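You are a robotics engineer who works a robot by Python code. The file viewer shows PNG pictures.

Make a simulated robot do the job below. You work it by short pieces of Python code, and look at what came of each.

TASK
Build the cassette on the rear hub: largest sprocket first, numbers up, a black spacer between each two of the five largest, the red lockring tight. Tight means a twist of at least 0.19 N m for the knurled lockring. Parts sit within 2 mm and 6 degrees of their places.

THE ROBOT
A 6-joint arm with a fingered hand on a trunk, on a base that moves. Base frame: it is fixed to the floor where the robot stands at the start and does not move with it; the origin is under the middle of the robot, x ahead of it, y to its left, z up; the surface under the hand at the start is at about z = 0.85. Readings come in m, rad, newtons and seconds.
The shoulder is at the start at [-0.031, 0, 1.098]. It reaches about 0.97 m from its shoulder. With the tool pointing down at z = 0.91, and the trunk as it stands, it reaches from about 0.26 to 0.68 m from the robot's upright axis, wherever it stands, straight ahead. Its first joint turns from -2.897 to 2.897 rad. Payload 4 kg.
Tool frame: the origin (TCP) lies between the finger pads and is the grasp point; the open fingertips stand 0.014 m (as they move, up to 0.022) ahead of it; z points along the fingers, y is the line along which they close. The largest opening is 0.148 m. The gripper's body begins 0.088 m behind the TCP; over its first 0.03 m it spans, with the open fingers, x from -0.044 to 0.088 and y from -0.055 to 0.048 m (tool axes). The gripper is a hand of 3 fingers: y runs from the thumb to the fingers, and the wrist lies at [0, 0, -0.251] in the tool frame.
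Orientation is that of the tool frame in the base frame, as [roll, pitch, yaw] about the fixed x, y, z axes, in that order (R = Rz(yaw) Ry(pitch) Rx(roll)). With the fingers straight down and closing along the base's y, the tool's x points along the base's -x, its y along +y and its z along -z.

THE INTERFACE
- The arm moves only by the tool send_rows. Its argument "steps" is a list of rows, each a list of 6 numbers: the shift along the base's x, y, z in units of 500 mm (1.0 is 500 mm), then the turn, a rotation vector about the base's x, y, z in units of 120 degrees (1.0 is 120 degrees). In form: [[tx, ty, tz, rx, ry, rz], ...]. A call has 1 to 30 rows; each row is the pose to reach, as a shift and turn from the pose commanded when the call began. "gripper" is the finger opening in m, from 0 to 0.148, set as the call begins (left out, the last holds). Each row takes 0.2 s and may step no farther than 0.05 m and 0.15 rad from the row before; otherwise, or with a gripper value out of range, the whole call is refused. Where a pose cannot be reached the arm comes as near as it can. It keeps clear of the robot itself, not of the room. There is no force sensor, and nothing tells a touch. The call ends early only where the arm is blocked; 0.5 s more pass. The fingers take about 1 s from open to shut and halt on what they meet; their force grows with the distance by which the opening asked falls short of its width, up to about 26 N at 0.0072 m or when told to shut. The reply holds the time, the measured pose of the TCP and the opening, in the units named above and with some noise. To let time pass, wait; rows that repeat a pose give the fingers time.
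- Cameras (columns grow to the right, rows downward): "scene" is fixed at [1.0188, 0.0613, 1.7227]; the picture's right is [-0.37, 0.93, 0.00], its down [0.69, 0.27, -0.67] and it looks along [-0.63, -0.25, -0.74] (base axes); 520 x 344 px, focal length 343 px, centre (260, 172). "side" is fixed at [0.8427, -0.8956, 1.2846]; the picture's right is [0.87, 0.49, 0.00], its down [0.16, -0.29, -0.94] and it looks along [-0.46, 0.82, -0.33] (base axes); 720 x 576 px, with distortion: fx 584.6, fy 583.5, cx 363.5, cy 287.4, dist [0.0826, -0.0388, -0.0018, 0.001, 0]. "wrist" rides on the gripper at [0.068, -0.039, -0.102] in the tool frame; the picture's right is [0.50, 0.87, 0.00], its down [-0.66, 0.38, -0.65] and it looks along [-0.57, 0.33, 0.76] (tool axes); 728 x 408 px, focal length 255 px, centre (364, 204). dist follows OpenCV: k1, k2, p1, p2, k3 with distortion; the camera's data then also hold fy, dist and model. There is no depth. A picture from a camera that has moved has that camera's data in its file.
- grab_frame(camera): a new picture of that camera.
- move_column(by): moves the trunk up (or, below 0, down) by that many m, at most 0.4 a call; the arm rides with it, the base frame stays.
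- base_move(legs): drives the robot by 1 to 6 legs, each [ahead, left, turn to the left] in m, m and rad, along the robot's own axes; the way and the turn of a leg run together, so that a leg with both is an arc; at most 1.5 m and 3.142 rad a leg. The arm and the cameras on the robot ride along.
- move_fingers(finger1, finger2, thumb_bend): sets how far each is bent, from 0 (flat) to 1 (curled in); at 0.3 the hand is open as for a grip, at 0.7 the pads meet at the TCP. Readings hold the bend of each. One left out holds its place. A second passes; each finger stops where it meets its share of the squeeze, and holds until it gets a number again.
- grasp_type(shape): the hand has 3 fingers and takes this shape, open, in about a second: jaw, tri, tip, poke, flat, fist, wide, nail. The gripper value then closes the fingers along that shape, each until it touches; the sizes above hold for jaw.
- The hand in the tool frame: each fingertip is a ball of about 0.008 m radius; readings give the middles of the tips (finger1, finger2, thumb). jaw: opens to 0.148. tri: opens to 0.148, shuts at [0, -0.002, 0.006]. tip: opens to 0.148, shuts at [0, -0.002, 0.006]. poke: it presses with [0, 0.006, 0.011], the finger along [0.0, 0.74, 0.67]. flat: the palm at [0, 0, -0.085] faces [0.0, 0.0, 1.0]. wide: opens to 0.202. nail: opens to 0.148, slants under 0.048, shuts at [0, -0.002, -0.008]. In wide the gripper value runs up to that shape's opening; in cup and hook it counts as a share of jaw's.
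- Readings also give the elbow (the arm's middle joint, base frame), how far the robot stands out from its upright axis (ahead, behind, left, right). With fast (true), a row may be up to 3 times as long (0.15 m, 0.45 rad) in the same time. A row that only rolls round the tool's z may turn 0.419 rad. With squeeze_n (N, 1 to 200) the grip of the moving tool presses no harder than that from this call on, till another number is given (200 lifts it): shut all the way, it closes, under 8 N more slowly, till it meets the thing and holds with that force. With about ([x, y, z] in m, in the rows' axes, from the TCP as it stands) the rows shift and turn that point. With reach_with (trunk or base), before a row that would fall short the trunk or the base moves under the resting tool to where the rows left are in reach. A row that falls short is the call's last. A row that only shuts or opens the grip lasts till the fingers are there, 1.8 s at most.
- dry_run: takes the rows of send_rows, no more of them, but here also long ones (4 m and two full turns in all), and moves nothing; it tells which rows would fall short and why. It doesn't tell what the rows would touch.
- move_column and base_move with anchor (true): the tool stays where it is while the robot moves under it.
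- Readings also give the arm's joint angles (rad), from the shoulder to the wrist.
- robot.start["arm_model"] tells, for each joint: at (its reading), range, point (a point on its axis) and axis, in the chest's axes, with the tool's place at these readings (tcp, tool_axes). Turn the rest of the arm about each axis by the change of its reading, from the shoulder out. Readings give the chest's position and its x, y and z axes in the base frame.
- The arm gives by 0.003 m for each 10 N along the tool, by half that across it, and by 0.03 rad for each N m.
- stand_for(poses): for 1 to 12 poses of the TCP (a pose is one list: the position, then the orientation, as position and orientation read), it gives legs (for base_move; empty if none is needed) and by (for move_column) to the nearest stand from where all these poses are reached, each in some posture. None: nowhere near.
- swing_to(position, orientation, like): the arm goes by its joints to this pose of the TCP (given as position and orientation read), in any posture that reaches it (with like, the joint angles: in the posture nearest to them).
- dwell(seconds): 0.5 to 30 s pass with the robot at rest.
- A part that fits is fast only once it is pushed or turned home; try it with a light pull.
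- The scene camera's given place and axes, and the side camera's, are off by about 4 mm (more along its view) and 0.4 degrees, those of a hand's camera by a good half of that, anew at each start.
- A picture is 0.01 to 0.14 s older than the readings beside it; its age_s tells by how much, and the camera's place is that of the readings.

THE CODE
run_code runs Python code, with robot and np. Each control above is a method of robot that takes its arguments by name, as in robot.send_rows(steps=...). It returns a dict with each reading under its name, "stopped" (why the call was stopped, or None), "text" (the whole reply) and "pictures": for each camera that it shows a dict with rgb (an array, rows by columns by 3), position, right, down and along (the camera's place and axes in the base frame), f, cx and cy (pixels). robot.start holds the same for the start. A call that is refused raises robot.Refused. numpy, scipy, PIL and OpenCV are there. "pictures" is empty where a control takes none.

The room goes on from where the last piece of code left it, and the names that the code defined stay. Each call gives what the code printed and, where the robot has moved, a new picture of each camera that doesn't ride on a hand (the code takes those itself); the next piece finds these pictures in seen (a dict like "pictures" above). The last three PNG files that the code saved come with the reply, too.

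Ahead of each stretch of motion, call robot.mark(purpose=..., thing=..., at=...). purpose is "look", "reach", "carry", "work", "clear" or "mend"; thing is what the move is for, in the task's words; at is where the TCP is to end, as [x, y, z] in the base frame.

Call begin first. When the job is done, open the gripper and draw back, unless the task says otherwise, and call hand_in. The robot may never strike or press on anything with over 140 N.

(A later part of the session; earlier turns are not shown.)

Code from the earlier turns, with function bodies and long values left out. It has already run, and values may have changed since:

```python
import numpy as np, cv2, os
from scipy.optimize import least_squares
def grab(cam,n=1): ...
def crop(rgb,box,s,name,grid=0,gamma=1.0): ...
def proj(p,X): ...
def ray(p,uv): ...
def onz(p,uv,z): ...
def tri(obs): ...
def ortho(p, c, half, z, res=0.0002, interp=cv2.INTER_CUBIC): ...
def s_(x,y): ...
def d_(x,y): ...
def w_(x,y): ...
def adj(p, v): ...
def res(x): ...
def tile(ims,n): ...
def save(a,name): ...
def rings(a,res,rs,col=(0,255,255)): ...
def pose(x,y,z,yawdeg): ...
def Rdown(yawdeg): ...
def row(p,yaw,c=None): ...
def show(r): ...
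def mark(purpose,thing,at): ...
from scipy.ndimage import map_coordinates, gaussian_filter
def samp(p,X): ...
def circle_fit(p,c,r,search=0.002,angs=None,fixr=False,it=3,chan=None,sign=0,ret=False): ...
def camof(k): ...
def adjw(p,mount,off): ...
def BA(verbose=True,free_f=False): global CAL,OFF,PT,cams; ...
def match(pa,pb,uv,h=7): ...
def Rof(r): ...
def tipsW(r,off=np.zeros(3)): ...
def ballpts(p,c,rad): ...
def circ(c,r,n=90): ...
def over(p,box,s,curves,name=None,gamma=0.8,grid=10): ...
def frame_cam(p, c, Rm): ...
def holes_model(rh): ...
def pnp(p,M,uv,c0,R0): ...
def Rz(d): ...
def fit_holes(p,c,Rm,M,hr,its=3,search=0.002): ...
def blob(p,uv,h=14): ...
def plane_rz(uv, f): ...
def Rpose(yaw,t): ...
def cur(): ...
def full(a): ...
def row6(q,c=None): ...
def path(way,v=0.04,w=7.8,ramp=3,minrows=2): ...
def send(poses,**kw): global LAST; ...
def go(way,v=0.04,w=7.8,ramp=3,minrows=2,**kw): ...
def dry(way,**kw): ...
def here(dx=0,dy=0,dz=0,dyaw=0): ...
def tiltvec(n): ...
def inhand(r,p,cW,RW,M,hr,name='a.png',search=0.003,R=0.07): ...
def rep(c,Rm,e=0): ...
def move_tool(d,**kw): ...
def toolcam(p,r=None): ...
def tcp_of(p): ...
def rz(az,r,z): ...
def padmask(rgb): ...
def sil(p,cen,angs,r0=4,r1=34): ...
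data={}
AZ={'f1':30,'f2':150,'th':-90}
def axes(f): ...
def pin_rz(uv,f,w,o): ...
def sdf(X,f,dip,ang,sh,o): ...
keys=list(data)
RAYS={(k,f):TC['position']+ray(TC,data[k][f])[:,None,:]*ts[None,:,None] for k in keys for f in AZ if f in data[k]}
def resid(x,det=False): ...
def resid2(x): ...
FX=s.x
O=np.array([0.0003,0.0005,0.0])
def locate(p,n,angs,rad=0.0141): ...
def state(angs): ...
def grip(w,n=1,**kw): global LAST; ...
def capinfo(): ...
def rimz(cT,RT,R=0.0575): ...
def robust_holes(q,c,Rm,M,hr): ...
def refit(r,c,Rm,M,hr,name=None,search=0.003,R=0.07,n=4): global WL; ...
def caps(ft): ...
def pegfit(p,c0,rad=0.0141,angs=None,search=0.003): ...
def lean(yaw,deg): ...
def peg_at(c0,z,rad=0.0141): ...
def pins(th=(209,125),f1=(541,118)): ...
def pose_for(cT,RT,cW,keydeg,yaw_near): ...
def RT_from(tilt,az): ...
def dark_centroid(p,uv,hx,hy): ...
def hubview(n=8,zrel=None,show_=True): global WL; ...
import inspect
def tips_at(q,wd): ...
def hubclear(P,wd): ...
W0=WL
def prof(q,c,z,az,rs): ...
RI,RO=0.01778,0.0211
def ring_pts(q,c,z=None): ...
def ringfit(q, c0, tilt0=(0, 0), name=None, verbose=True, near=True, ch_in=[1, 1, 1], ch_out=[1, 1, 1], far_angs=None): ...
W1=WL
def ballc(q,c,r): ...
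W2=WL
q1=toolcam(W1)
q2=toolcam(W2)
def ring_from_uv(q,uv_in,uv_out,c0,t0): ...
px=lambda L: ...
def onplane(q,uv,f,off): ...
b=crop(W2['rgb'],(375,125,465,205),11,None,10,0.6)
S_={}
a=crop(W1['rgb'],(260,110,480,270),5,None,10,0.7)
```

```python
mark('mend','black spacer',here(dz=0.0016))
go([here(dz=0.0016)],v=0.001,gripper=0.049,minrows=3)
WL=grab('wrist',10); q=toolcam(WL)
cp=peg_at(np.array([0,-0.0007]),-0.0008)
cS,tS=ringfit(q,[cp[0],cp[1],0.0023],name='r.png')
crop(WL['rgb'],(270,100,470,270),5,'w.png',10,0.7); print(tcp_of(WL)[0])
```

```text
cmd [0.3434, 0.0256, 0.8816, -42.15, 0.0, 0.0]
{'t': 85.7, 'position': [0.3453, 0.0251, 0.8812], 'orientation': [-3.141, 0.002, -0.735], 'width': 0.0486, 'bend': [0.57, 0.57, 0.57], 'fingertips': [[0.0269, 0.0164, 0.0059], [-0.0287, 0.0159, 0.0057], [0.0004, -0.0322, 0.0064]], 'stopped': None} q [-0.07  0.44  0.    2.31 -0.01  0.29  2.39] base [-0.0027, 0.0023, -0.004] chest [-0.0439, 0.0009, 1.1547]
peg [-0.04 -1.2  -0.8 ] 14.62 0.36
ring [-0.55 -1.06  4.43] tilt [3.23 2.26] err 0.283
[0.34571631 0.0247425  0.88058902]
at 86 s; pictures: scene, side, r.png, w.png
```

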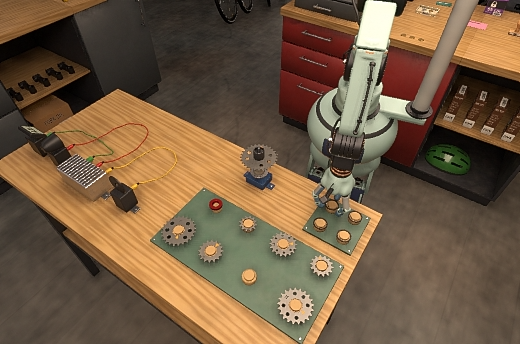

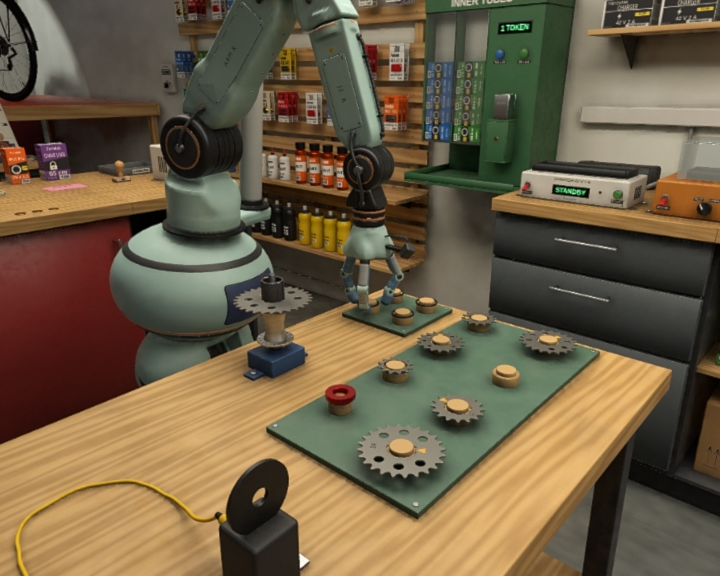

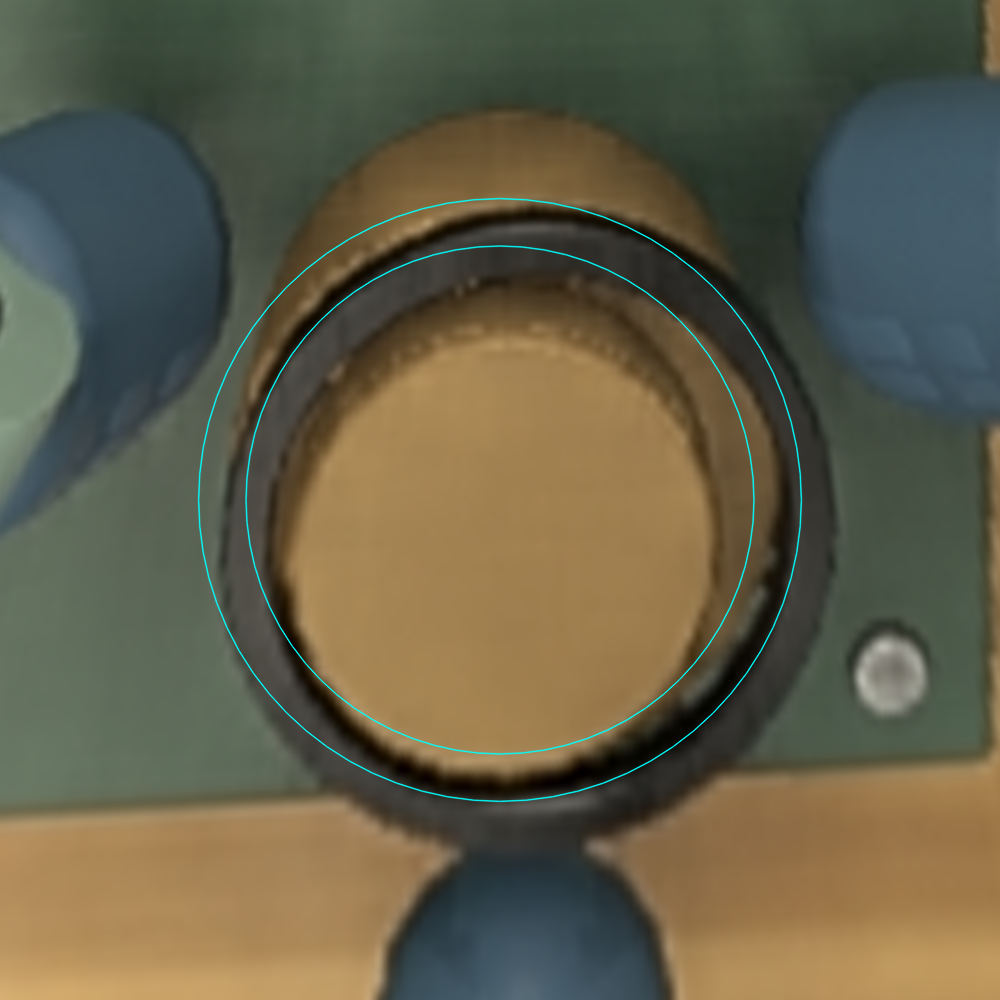

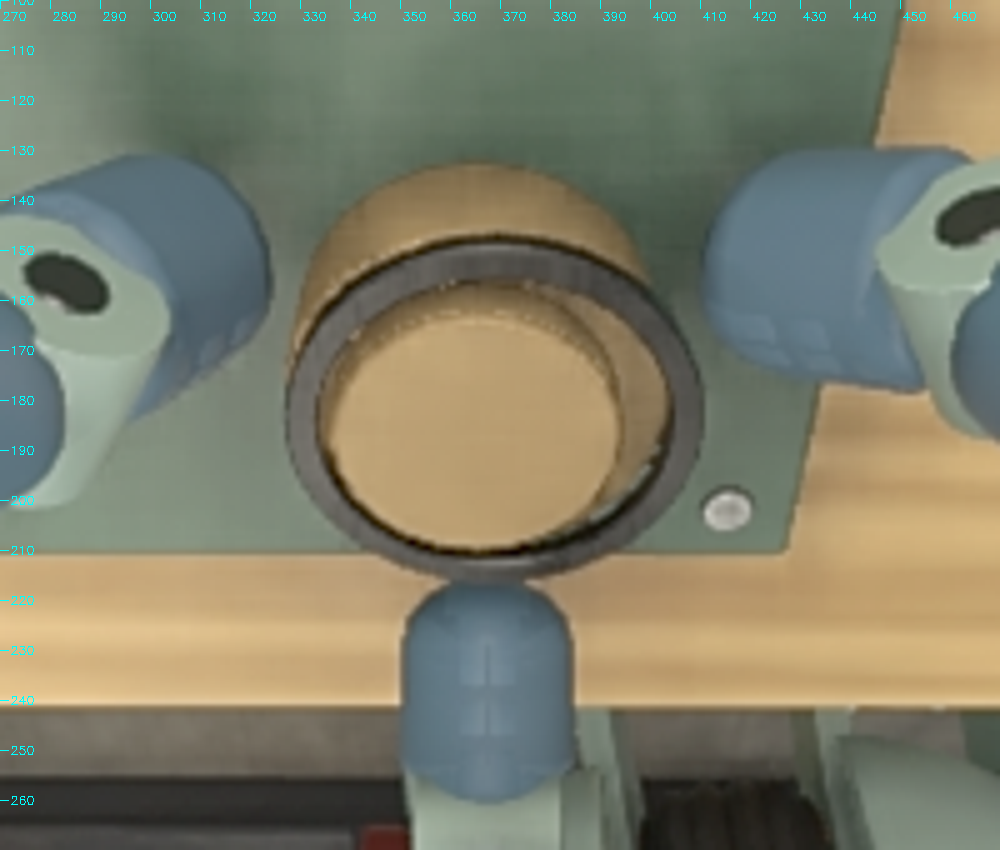

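```python
from scipy.optimize import minimize
TS=0.0026
def ring_edges(q,c,tl,T=None,step=5):
    T=TS if T is None else T
    Rm=RT_from(tl,-30); qq=frame_cam(q,c,Rm); C=qq['position']; out=[]
    for a in np.radians(np.arange(0,360,step)):
        u=np.array([np.cos(a),np.sin(a),0])
        out.append((a,RO,-T if (C-RO*u)@u>0 else 0,+1)); out.append((a,RI,0 if (C-RI*u)@u>0 else -T,-1))
    return qq,np.array(out)
def notblue(v): return (v[...,2]-np.maximum(v[...,0],v[...,1]))/(v.sum(-1)+10)<0.03
def ringfit(q,c0,tilt0=(0,0),name=None,coarse=0.003,T=None,wt=0.02,fitT=False,verbose=True,mask=None):
    c=np.array(c0,float); tl=np.array(tilt0,float); T=TS if T is None else T
    g=dict(q); g['rgb']=np.log(q['rgb'].astype(float).max(2,keepdims=True).repeat(3,2)+10)
    if coarse:
        t=np.radians(np.arange(0,360,10)); U=np.c_[np.cos(t),np.sin(t),0*t]@RT_from(tl,-30).T; best=None
        for dx in np.arange(-coarse,coarse+1e-9,0.0005):
            for dy in np.arange(-coarse,coarse+1e-9,0.0005):
                v=[samp(g,c+[dx,dy,0.0008]+U*r)[:,0] for r in (RI-0.0017,(RI+RO)/2,RO+0.0017)]
                sc=(np.minimum(v[0]-v[1],0.5)+np.minimum(v[2]-v[1],0.5)).sum()
                if best is None or sc>best[0]: best=(sc,dx,dy)
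        c=c+[best[1],best[2],0]
    for it,s_ in enumerate([0.0013,0.0009,0.0007]):
        qq,E=ring_edges(q,c,tl,T); rs=np.linspace(-s_,s_,41)
        X=np.stack([np.cos(E[:,:1])*(E[:,1:2]+rs),np.sin(E[:,:1])*(E[:,1:2]+rs),E[:,2:3]+0*rs],-1)
        v=samp(qq,X); G=np.gradient(gaussian_filter(v.sum(2),(0,2)),axis=1)*E[:,3:4]/(2*s_/40*1000)
        i=G.argmax(1); ok=(i>1)&(i<39)&(G.max(1)>25)
        out=samp(qq,np.c_[np.cos(E[:,0])*(E[:,1]+E[:,3]*0.0012),np.sin(E[:,0])*(E[:,1]+E[:,3]*0.0012),E[:,2]]); ok&=notblue(out)
        if mask is not None: ok&=mask(np.degrees(E[:,0]),E[:,3])
        w=np.maximum(G-0.7*G.max(1,keepdims=True),0); off=(w*rs).sum(1)/(w.sum(1)+1e-9)
        Pp=np.c_[np.cos(E[:,0])*(E[:,1]+off),np.sin(E[:,0])*(E[:,1]+off),E[:,2]][ok]; uv=proj(qq,Pp); Ek=E[ok]
        def f(x):
            gg=frame_cam(q,x[:3],RT_from(x[3:5],-30)); d=ray(gg,uv); z=np.where(Ek[:,2]<0,-x[5],0); Y=gg['position']+d*((z-gg['position'][2])/d[:,2])[:,None]
            return np.r_[(np.linalg.norm(Y[:,:2],axis=1)-Ek[:,1])*1000-Ek[:,3]*x[6],(x[3:5]-np.array(tilt0))*wt,(x[5]-T)*(1 if fitT else 1e5)]
        s=least_squares(f,np.r_[c,tl,T,0],loss='cauchy',f_scale=0.12,x_scale=[.001]*3+[1,1,.001,1]); c=s.x[:3]; tl=s.x[3:5]
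        if fitT: T=s.x[5]
    if verbose: print('ring',np.round(c*1000,2),'tilt',np.round(tl,2),'T',round(T*1000,2),'bias',round(s.x[6],2),'n',ok.sum(),'err',round(float(np.median(np.abs(s.fun))),3))
    if name:
        qq=frame_cam(q,c,RT_from(tl,-30)); a=rings(ortho(qq,(0,0),0.035,0,0.00007),0.00007,[RI,RO])
        for p_ in onz(qq,uv,0): cv2.circle(a,(int(500-p_[1]/0.00007),int(500-p_[0]/0.00007)),2,(255,0,0),-1)
        save(a,name)
    return c,tl
ringfit(toolcam(W0),[-0.0008,0.0006,0.024],fitT=True); ringfit(toolcam(W1),[0,-0.0008,0.0006],fitT=True)
cS,tS=ringfit(q,[0,0.0005,0.002],fitT=True,name='r.png')
for W_,z in [(W0,0.021),(W1,-0.0023),(WL,-0.0013)]:
    print(circle_fit(toolcam(W_),[0,0,z],0.0141,0.002,chan=[1,1,0],sign=-1))
```

```text
ring [-0.98  0.79 24.33] tilt [ 0.6  -0.12] T 1.96 bias 0.12 n 144 err 0.067
ring [-0.4  -0.65  1.15] tilt [-0.07 -0.25] T 1.61 bias 0.16 n 142 err 0.106
ring [-0.62  1.5   2.66] tilt [-0.08 -0.31] T 2.1 bias 0.11 n 137 err 0.115
(array([-0.00077295,  0.00063817,  0.021     ]), np.float64(0.014091008463595714), 0.11029428070048579)
(array([-0.00012979, -0.00081999, -0.0023    ]), np.float64(0.014142443075928046), 0.14006455399374027)
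(array([ 0.00005162, -0.00104147, -0.0013    ]), np.float64(0.014007311666148702), 0.13524369665245378)
at 86 s; pictures: r.png
```

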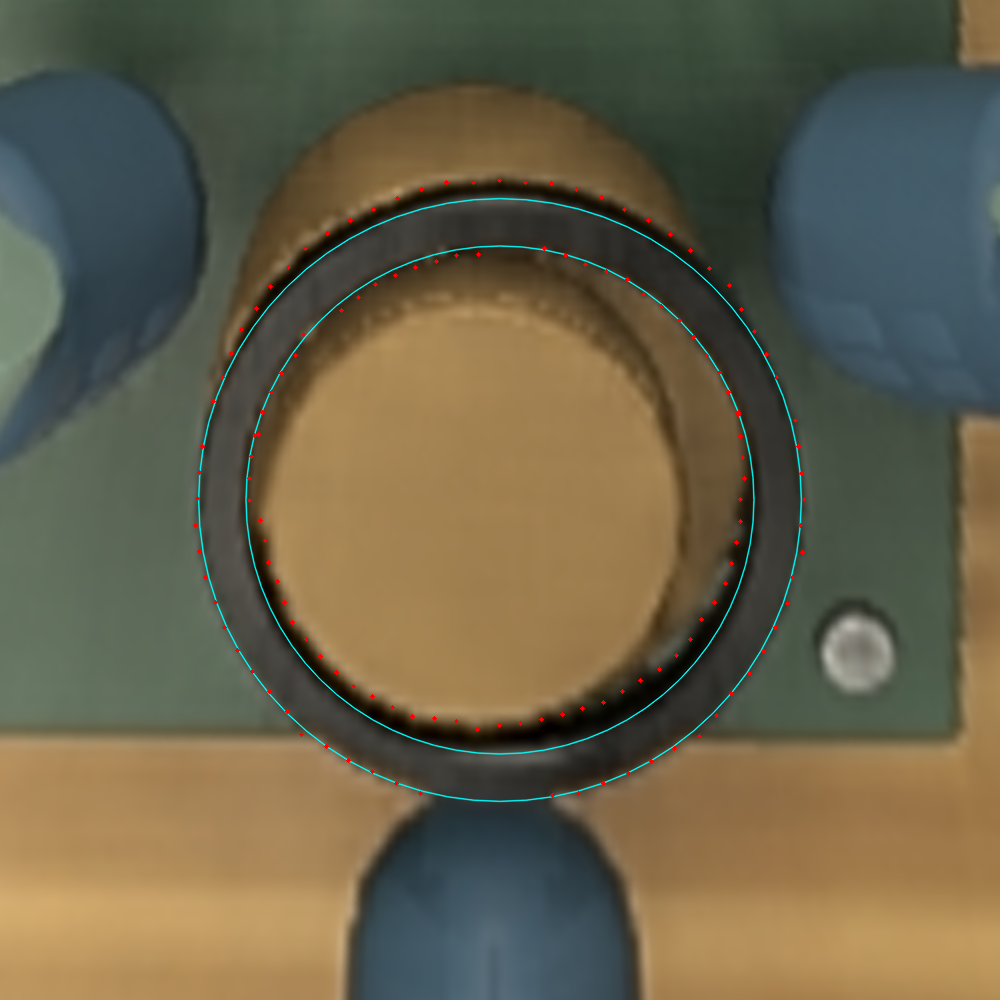

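```python
TS=0.0025
grip(0.0385,squeeze_n=5)
WL=grab('wrist',10); q=toolcam(WL)
cS,tS=ringfit(q,[0.0002,0.0,0.0023],name='r.png')
crop(WL['rgb'],(270,100,470,270),5,'w.png',10,0.7); print(tcp_of(WL)[0])
```

```text
{'t': 86.6, 'position': [0.3454, 0.0251, 0.8813], 'orientation': [-3.141, 0.002, -0.735], 'width': 0.0414, 'bend': [0.6, 0.6, 0.59], 'fingertips': [[0.0223, 0.0133, 0.0048], [-0.0225, 0.0125, 0.0054], [-0.0004, -0.027, 0.0048]], 'stopped': None} q [-0.07  0.44  0.    2.31 -0.01  0.29  2.39] base [-0.0027, 0.0023, -0.004] chest [-0.044, 0.0009, 1.1547]
ring [-0.62  0.12  1.43] tilt [0.5  0.22] T 2.5 bias 0.08 n 122 err 0.081
[0.3458335  0.02473639 0.88057514]
at 87 s; pictures: scene, side, r.png, w.png
```

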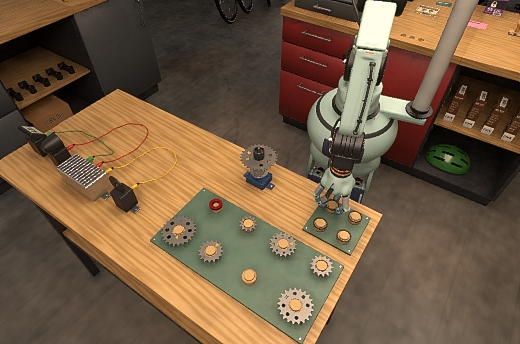

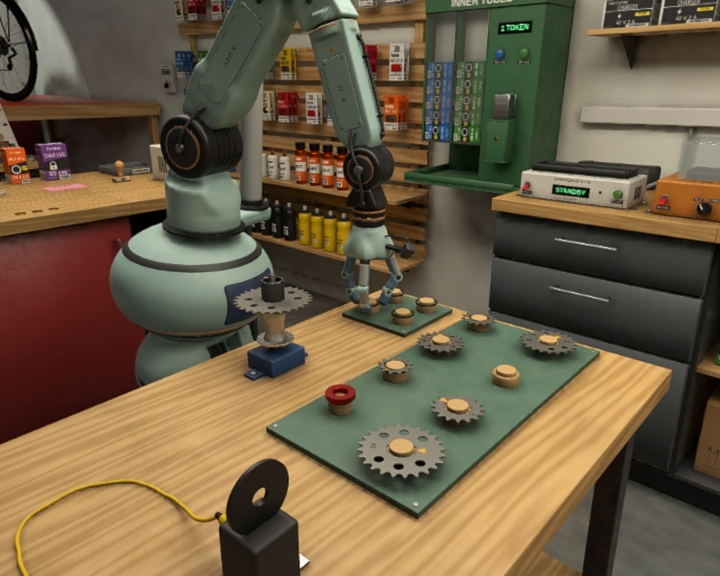

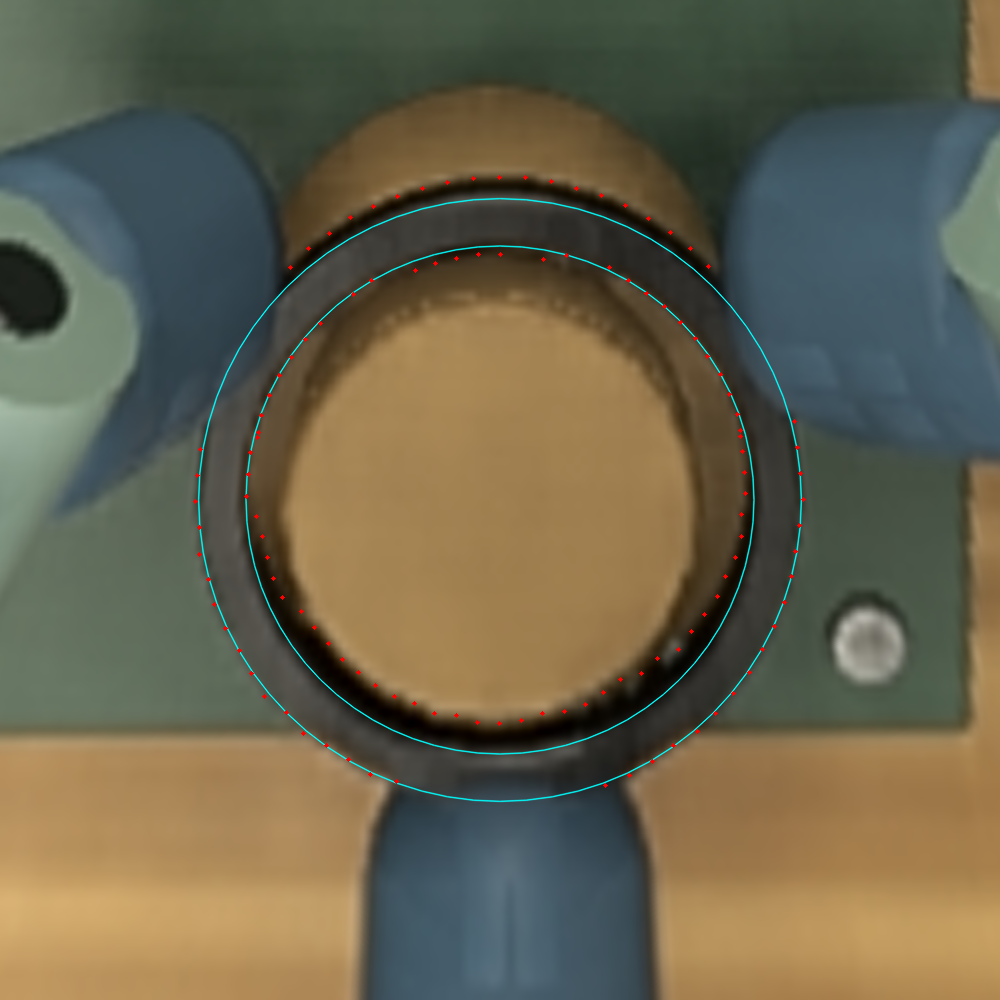

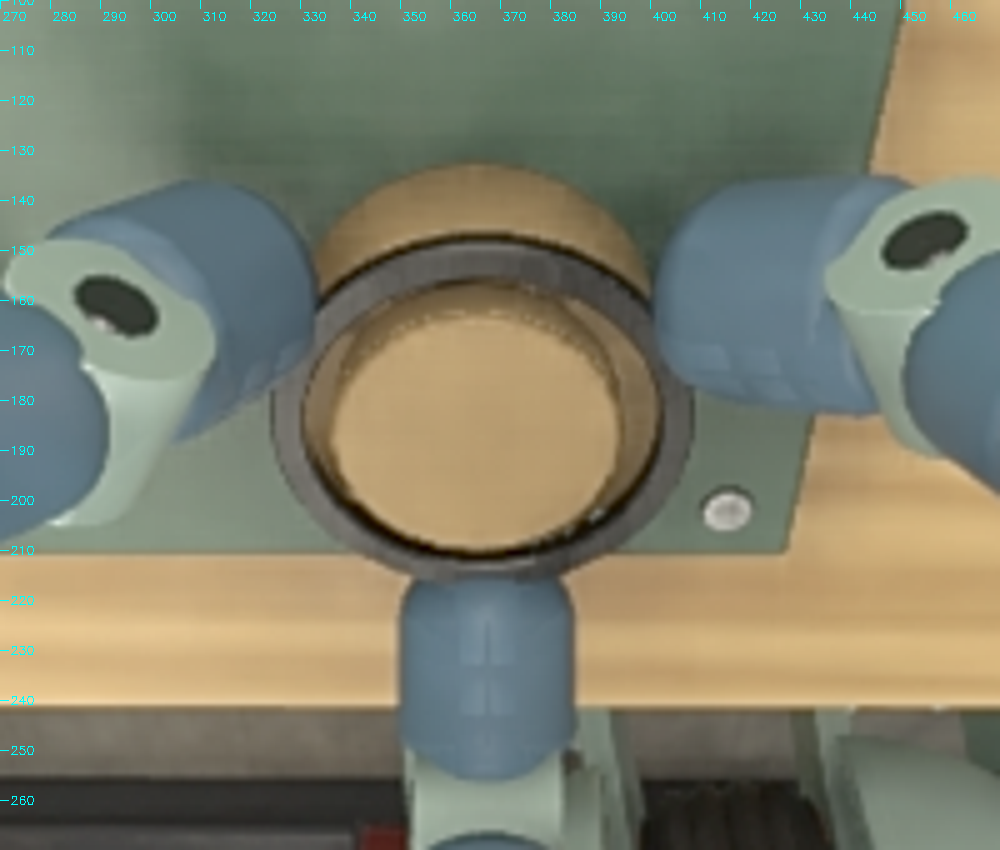

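```python
mark('carry','black spacer',[0.3155,-0.2276,0.979])
go([here(dz=0.003)],v=0.002,minrows=3)
WL=grab('wrist',10); q=toolcam(WL)
cS,tS=ringfit(q,cS,name='r.png',coarse=0.001)
crop(WL['rgb'],(270,100,470,270),5,'w.png',10,0.7); print(tcp_of(WL)[0])
```

```text
cmd [0.3434, 0.0256, 0.8846, -42.15, 0.0, 0.0]
{'t': 87.7, 'position': [0.3454, 0.0247, 0.8848], 'orientation': [-3.141, 0.002, -0.735], 'width': 0.0407, 'bend': [0.6, 0.6, 0.59], 'fingertips': [[0.0238, 0.0129, 0.0054], [-0.0225, 0.0125, 0.0054], [-0.0004, -0.027, 0.0048]], 'stopped': None} q [-0.07  0.43  0.    2.31 -0.01  0.3   2.39] base [-0.0027, 0.0023, -0.004] chest [-0.044, 0.0009, 1.1547]
ring [-0.77  0.28  2.05] tilt [-0.12 -0.51] T 2.5 bias 0.11 n 121 err 0.118
[0.34550142 0.02565486 0.88434353]
at 88 s; pictures: scene, side, r.png, w.png
```

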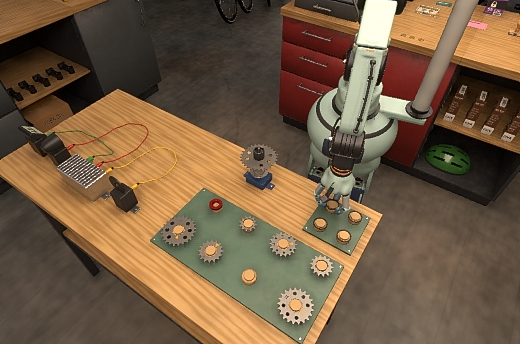

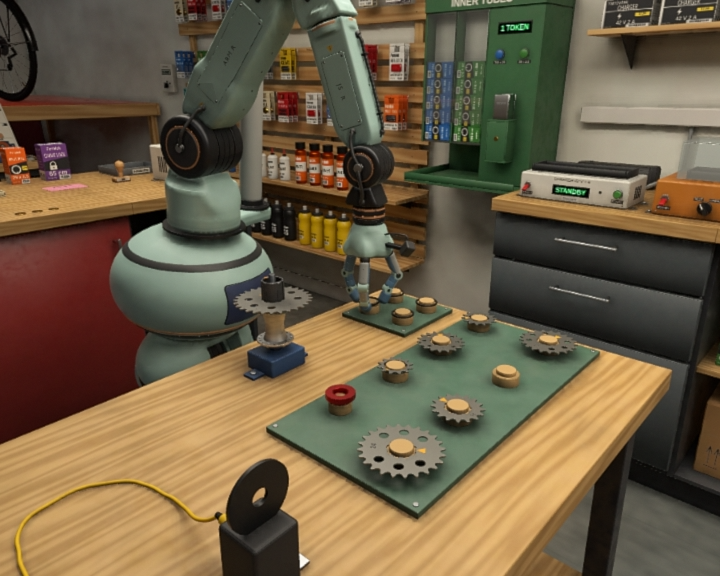

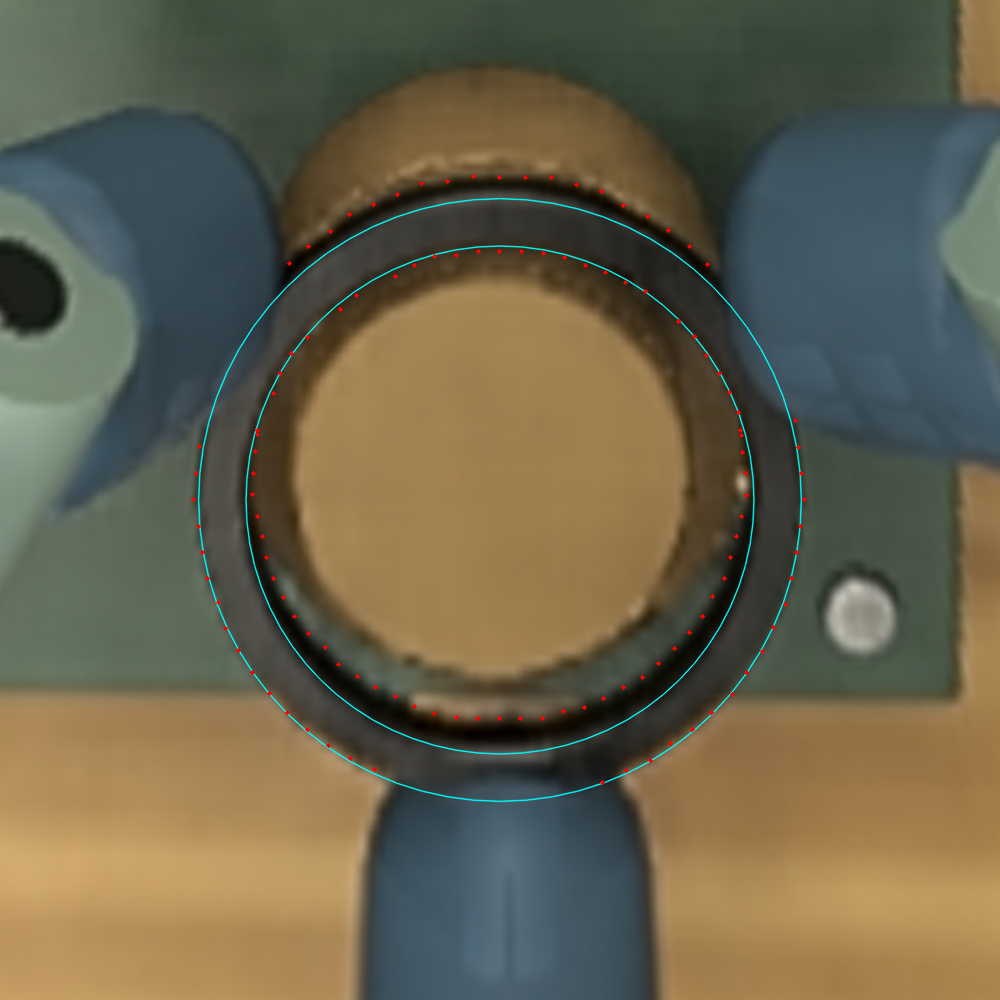

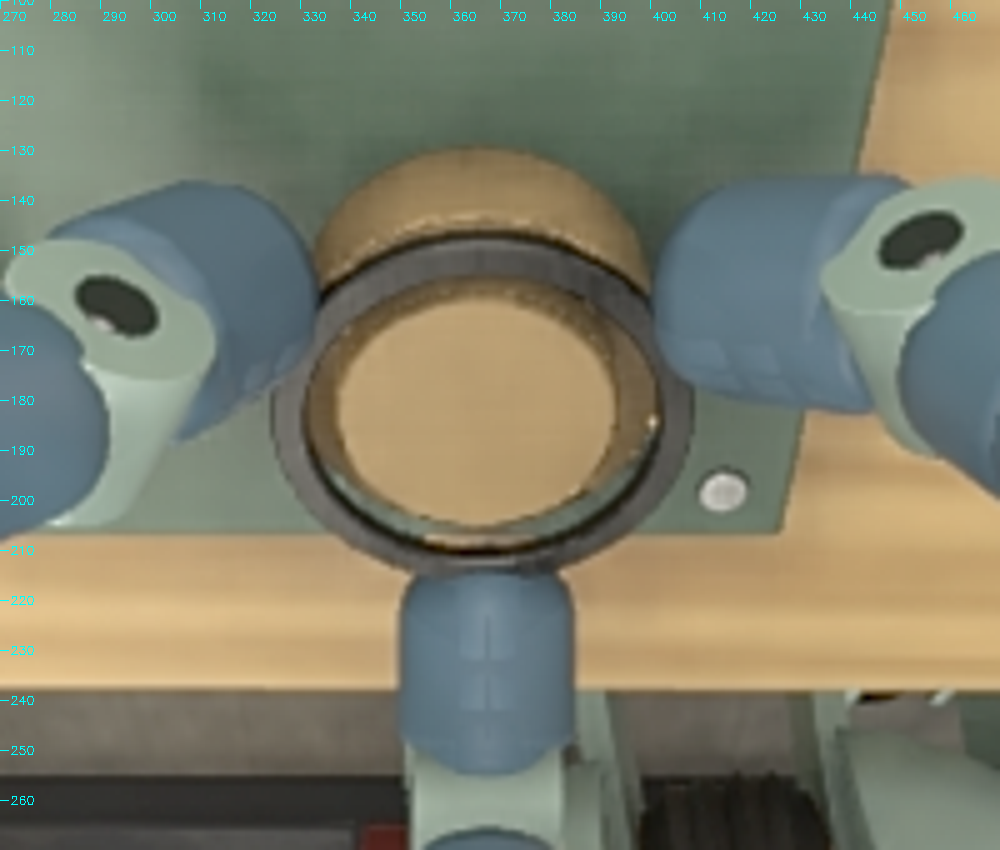

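```python
Wa=WL
r=robot.dwell(seconds=2); show(r)
WL=grab('wrist',10); q=toolcam(WL)
ringfit(toolcam(Wa),cS,coarse=0,fitT=True)
cS,tS=ringfit(q,cS,name='r.png',coarse=0,fitT=True)
d=np.clip(128+4*(WL['rgb'].astype(float)-Wa['rgb']),0,255).astype(np.uint8)
crop(d,(270,100,470,270),5,'w.png',10,1)
```

```text
{'t': 89.7, 'position': [0.3454, 0.0247, 0.8847], 'orientation': [-3.141, 0.002, -0.735], 'width': 0.0396, 'bend': [0.6, 0.6, 0.59], 'fingertips': [[0.023, 0.0118, 0.0053], [-0.0227, 0.0137, 0.0053], [0.0006, -0.0282, 0.0058]], 'stopped': None} q [-0.07  0.43  0.    2.31 -0.01  0.3   2.39] base [-0.0027, 0.0023, -0.004] chest [-0.044, 0.0009, 1.1547]
ring [-0.63  0.16  2.16] tilt [ 0.23 -0.69] T 1.82 bias 0.23 n 119 err 0.079
ring [-0.77 -0.33  2.07] tilt [1.21 0.77] T 1.84 bias 0.2 n 123 err 0.087
at 90 s; pictures: scene, side, r.png, w.png
```

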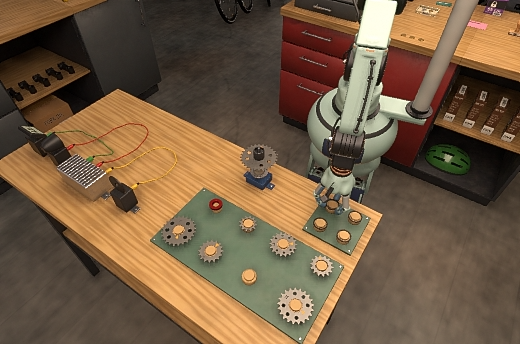

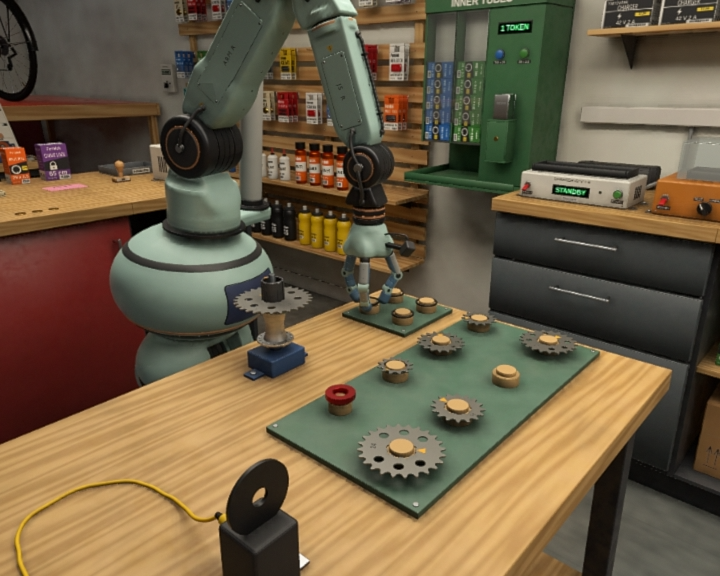

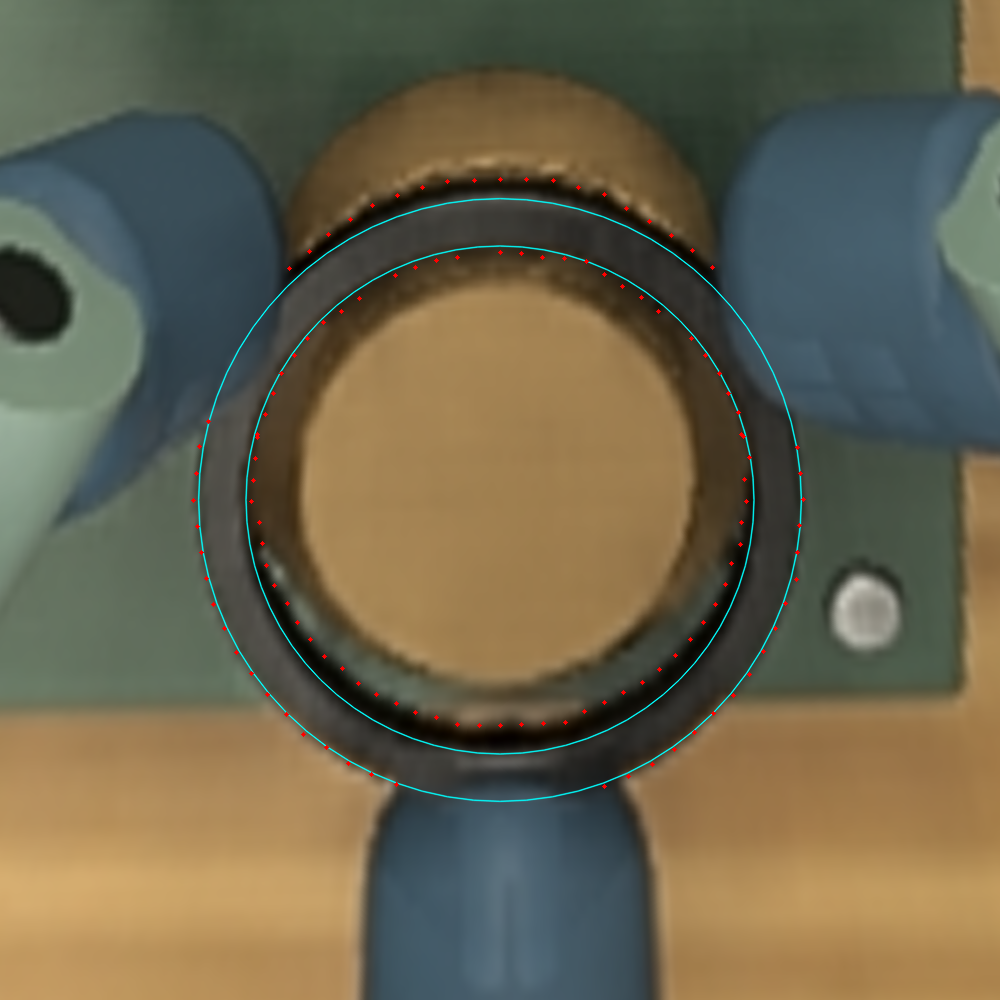

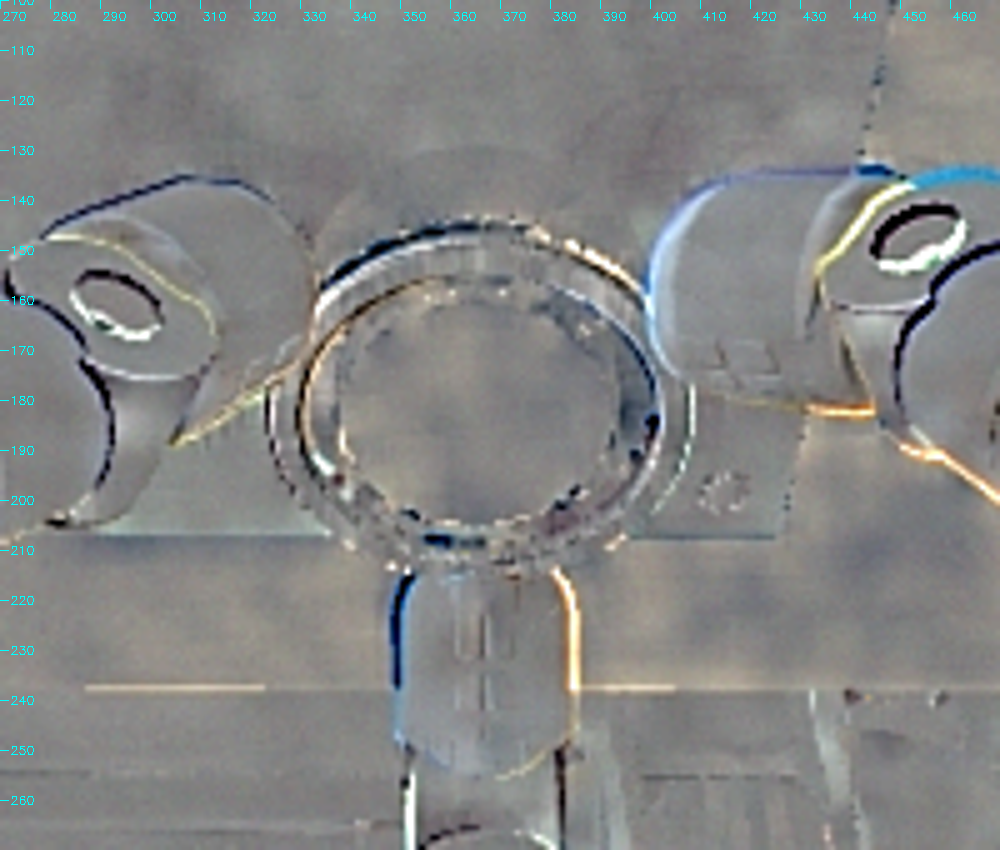

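```python
Wa=WL
r=robot.dwell(seconds=3); show(r)
WL=grab('wrist',10); q=toolcam(WL)
cS,tS=ringfit(q,cS,name='r.png',coarse=0,fitT=True)
d=np.clip(128+4*(WL['rgb'].astype(float)-Wa['rgb']),0,255).astype(np.uint8)
crop(d,(270,100,470,270),5,'w.png',10,1)
```

```text
{'t': 92.7, 'position': [0.3454, 0.0247, 0.8847], 'orientation': [-3.141, 0.002, -0.735], 'width': 0.0396, 'bend': [0.6, 0.6, 0.59], 'fingertips': [[0.0229, 0.0121, 0.0048], [-0.0225, 0.013, 0.0047], [-0.0002, -0.0271, 0.0059]], 'stopped': None} q [-0.07  0.43  0.    2.31 -0.01  0.3   2.39] base [-0.0027, 0.0023, -0.004] chest [-0.044, 0.0009, 1.1547]
ring [-0.73  0.14  2.23] tilt [0.87 0.35] T 1.84 bias 0.22 n 123 err 0.094
at 93 s; pictures: scene, side, r.png, w.png
```

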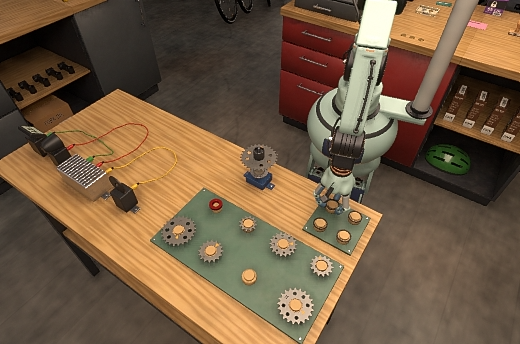

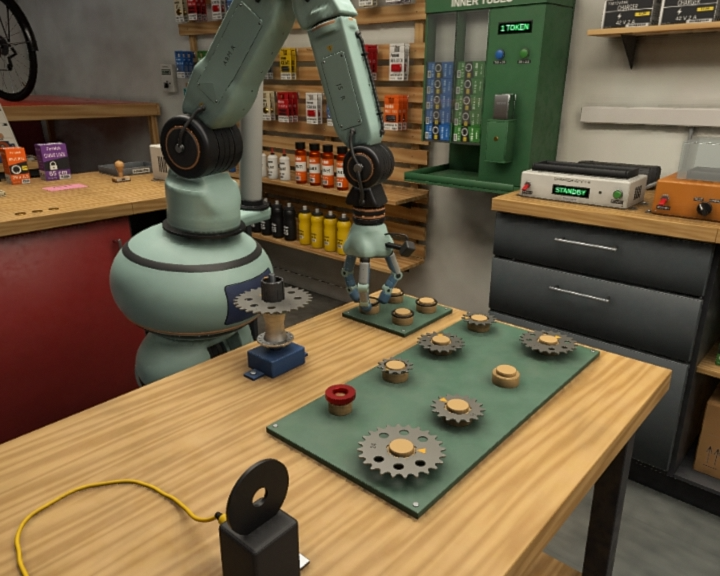

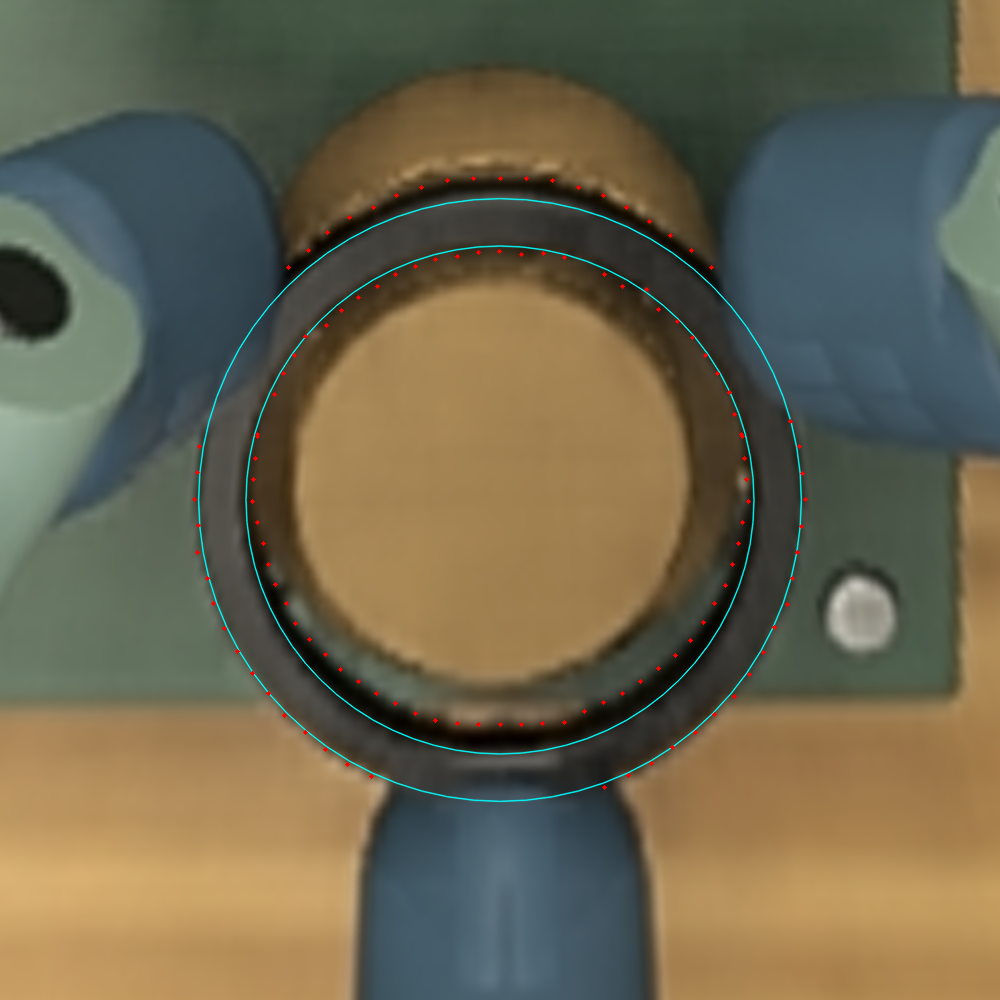

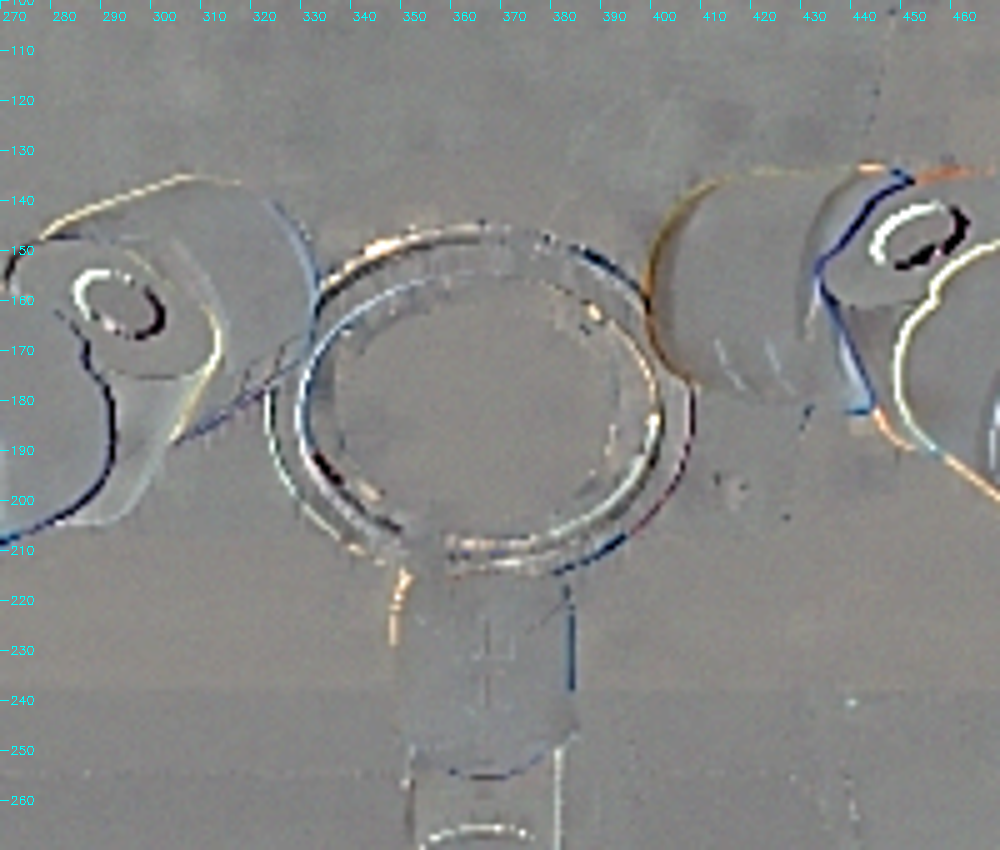

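```python
HC=np.array([0.3153,-0.2279]); DZ=0.00135
def hub_pose(cT,ztop,yaw,t=(0,0)):
    return np.r_[np.r_[HC,ztop+DZ]-Rpose(yaw,t).apply(cT),yaw,t]
tg=hub_pose([-0.0007,0.0001,0.00215],1.002,-42.15); print(tg)
c0=cur()
way=[(c0[0],c0[1],0.96,-42.15,0,0),(0.335,-0.06,1.045,-42.15,0,0),(tg[0],tg[1],1.055,-42.15,0,0),tg]
P=dry(way,v=0.03); print(np.round(P[:,:3],4))
go(way,v=0.03)
WL=grab('wrist',10); q=toolcam(WL)
cS,tS=ringfit(q,cS,name='r.png',coarse=0)
crop(WL['rgb'],(270,100,470,270),5,'w.png',10,0.6)
```

```text
[  0.31588608  -0.22829561   1.0055     -42.15         0.           0.        ]
15 rows every row is in reach
[[ 0.3434  0.0256  0.8945]
 [ 0.3434  0.0255  0.9144]
 [ 0.343   0.0218  0.9438]
 [ 0.3418  0.0093  0.9707]
 [ 0.34   -0.009   0.994 ]
 [ 0.3378 -0.0307  1.0143]
 [ 0.3352 -0.0561  1.0296]
 [ 0.3322 -0.0837  1.0401]
 [ 0.329  -0.1126  1.0466]
 [ 0.3257 -0.142   1.0499]
 [ 0.3223 -0.1715  1.0508]
 [ 0.319  -0.201   1.0488]
 [ 0.3162 -0.2258  1.0349]
 [ 0.3159 -0.2283  1.0154]
 [ 0.3159 -0.2283  1.0055]]
cmd [0.3159, -0.2283, 1.0055, -42.15, 0.0, 0.0]
{'t': 96.1, 'position': [0.3172, -0.2286, 1.0069], 'orientation': [-3.141, 0.002, -0.735], 'width': 0.0396, 'bend': [0.6, 0.6, 0.59], 'fingertips': [[0.0229, 0.0121, 0.0048], [-0.0225, 0.013, 0.0047], [-0.0002, -0.0271, 0.0059]], 'stopped': None} q [0.62 0.23 0.   2.13 0.09 0.71 1.62] base [-0.0027, 0.0023, -0.004] chest [-0.044, 0.0009, 1.1547]
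ring [-0.62 -0.01  1.97] tilt [0.23 1.12] T 2.5 bias 0.02 n 112 err 0.112
at 96 s; pictures: scene, side, r.png, w.png
```

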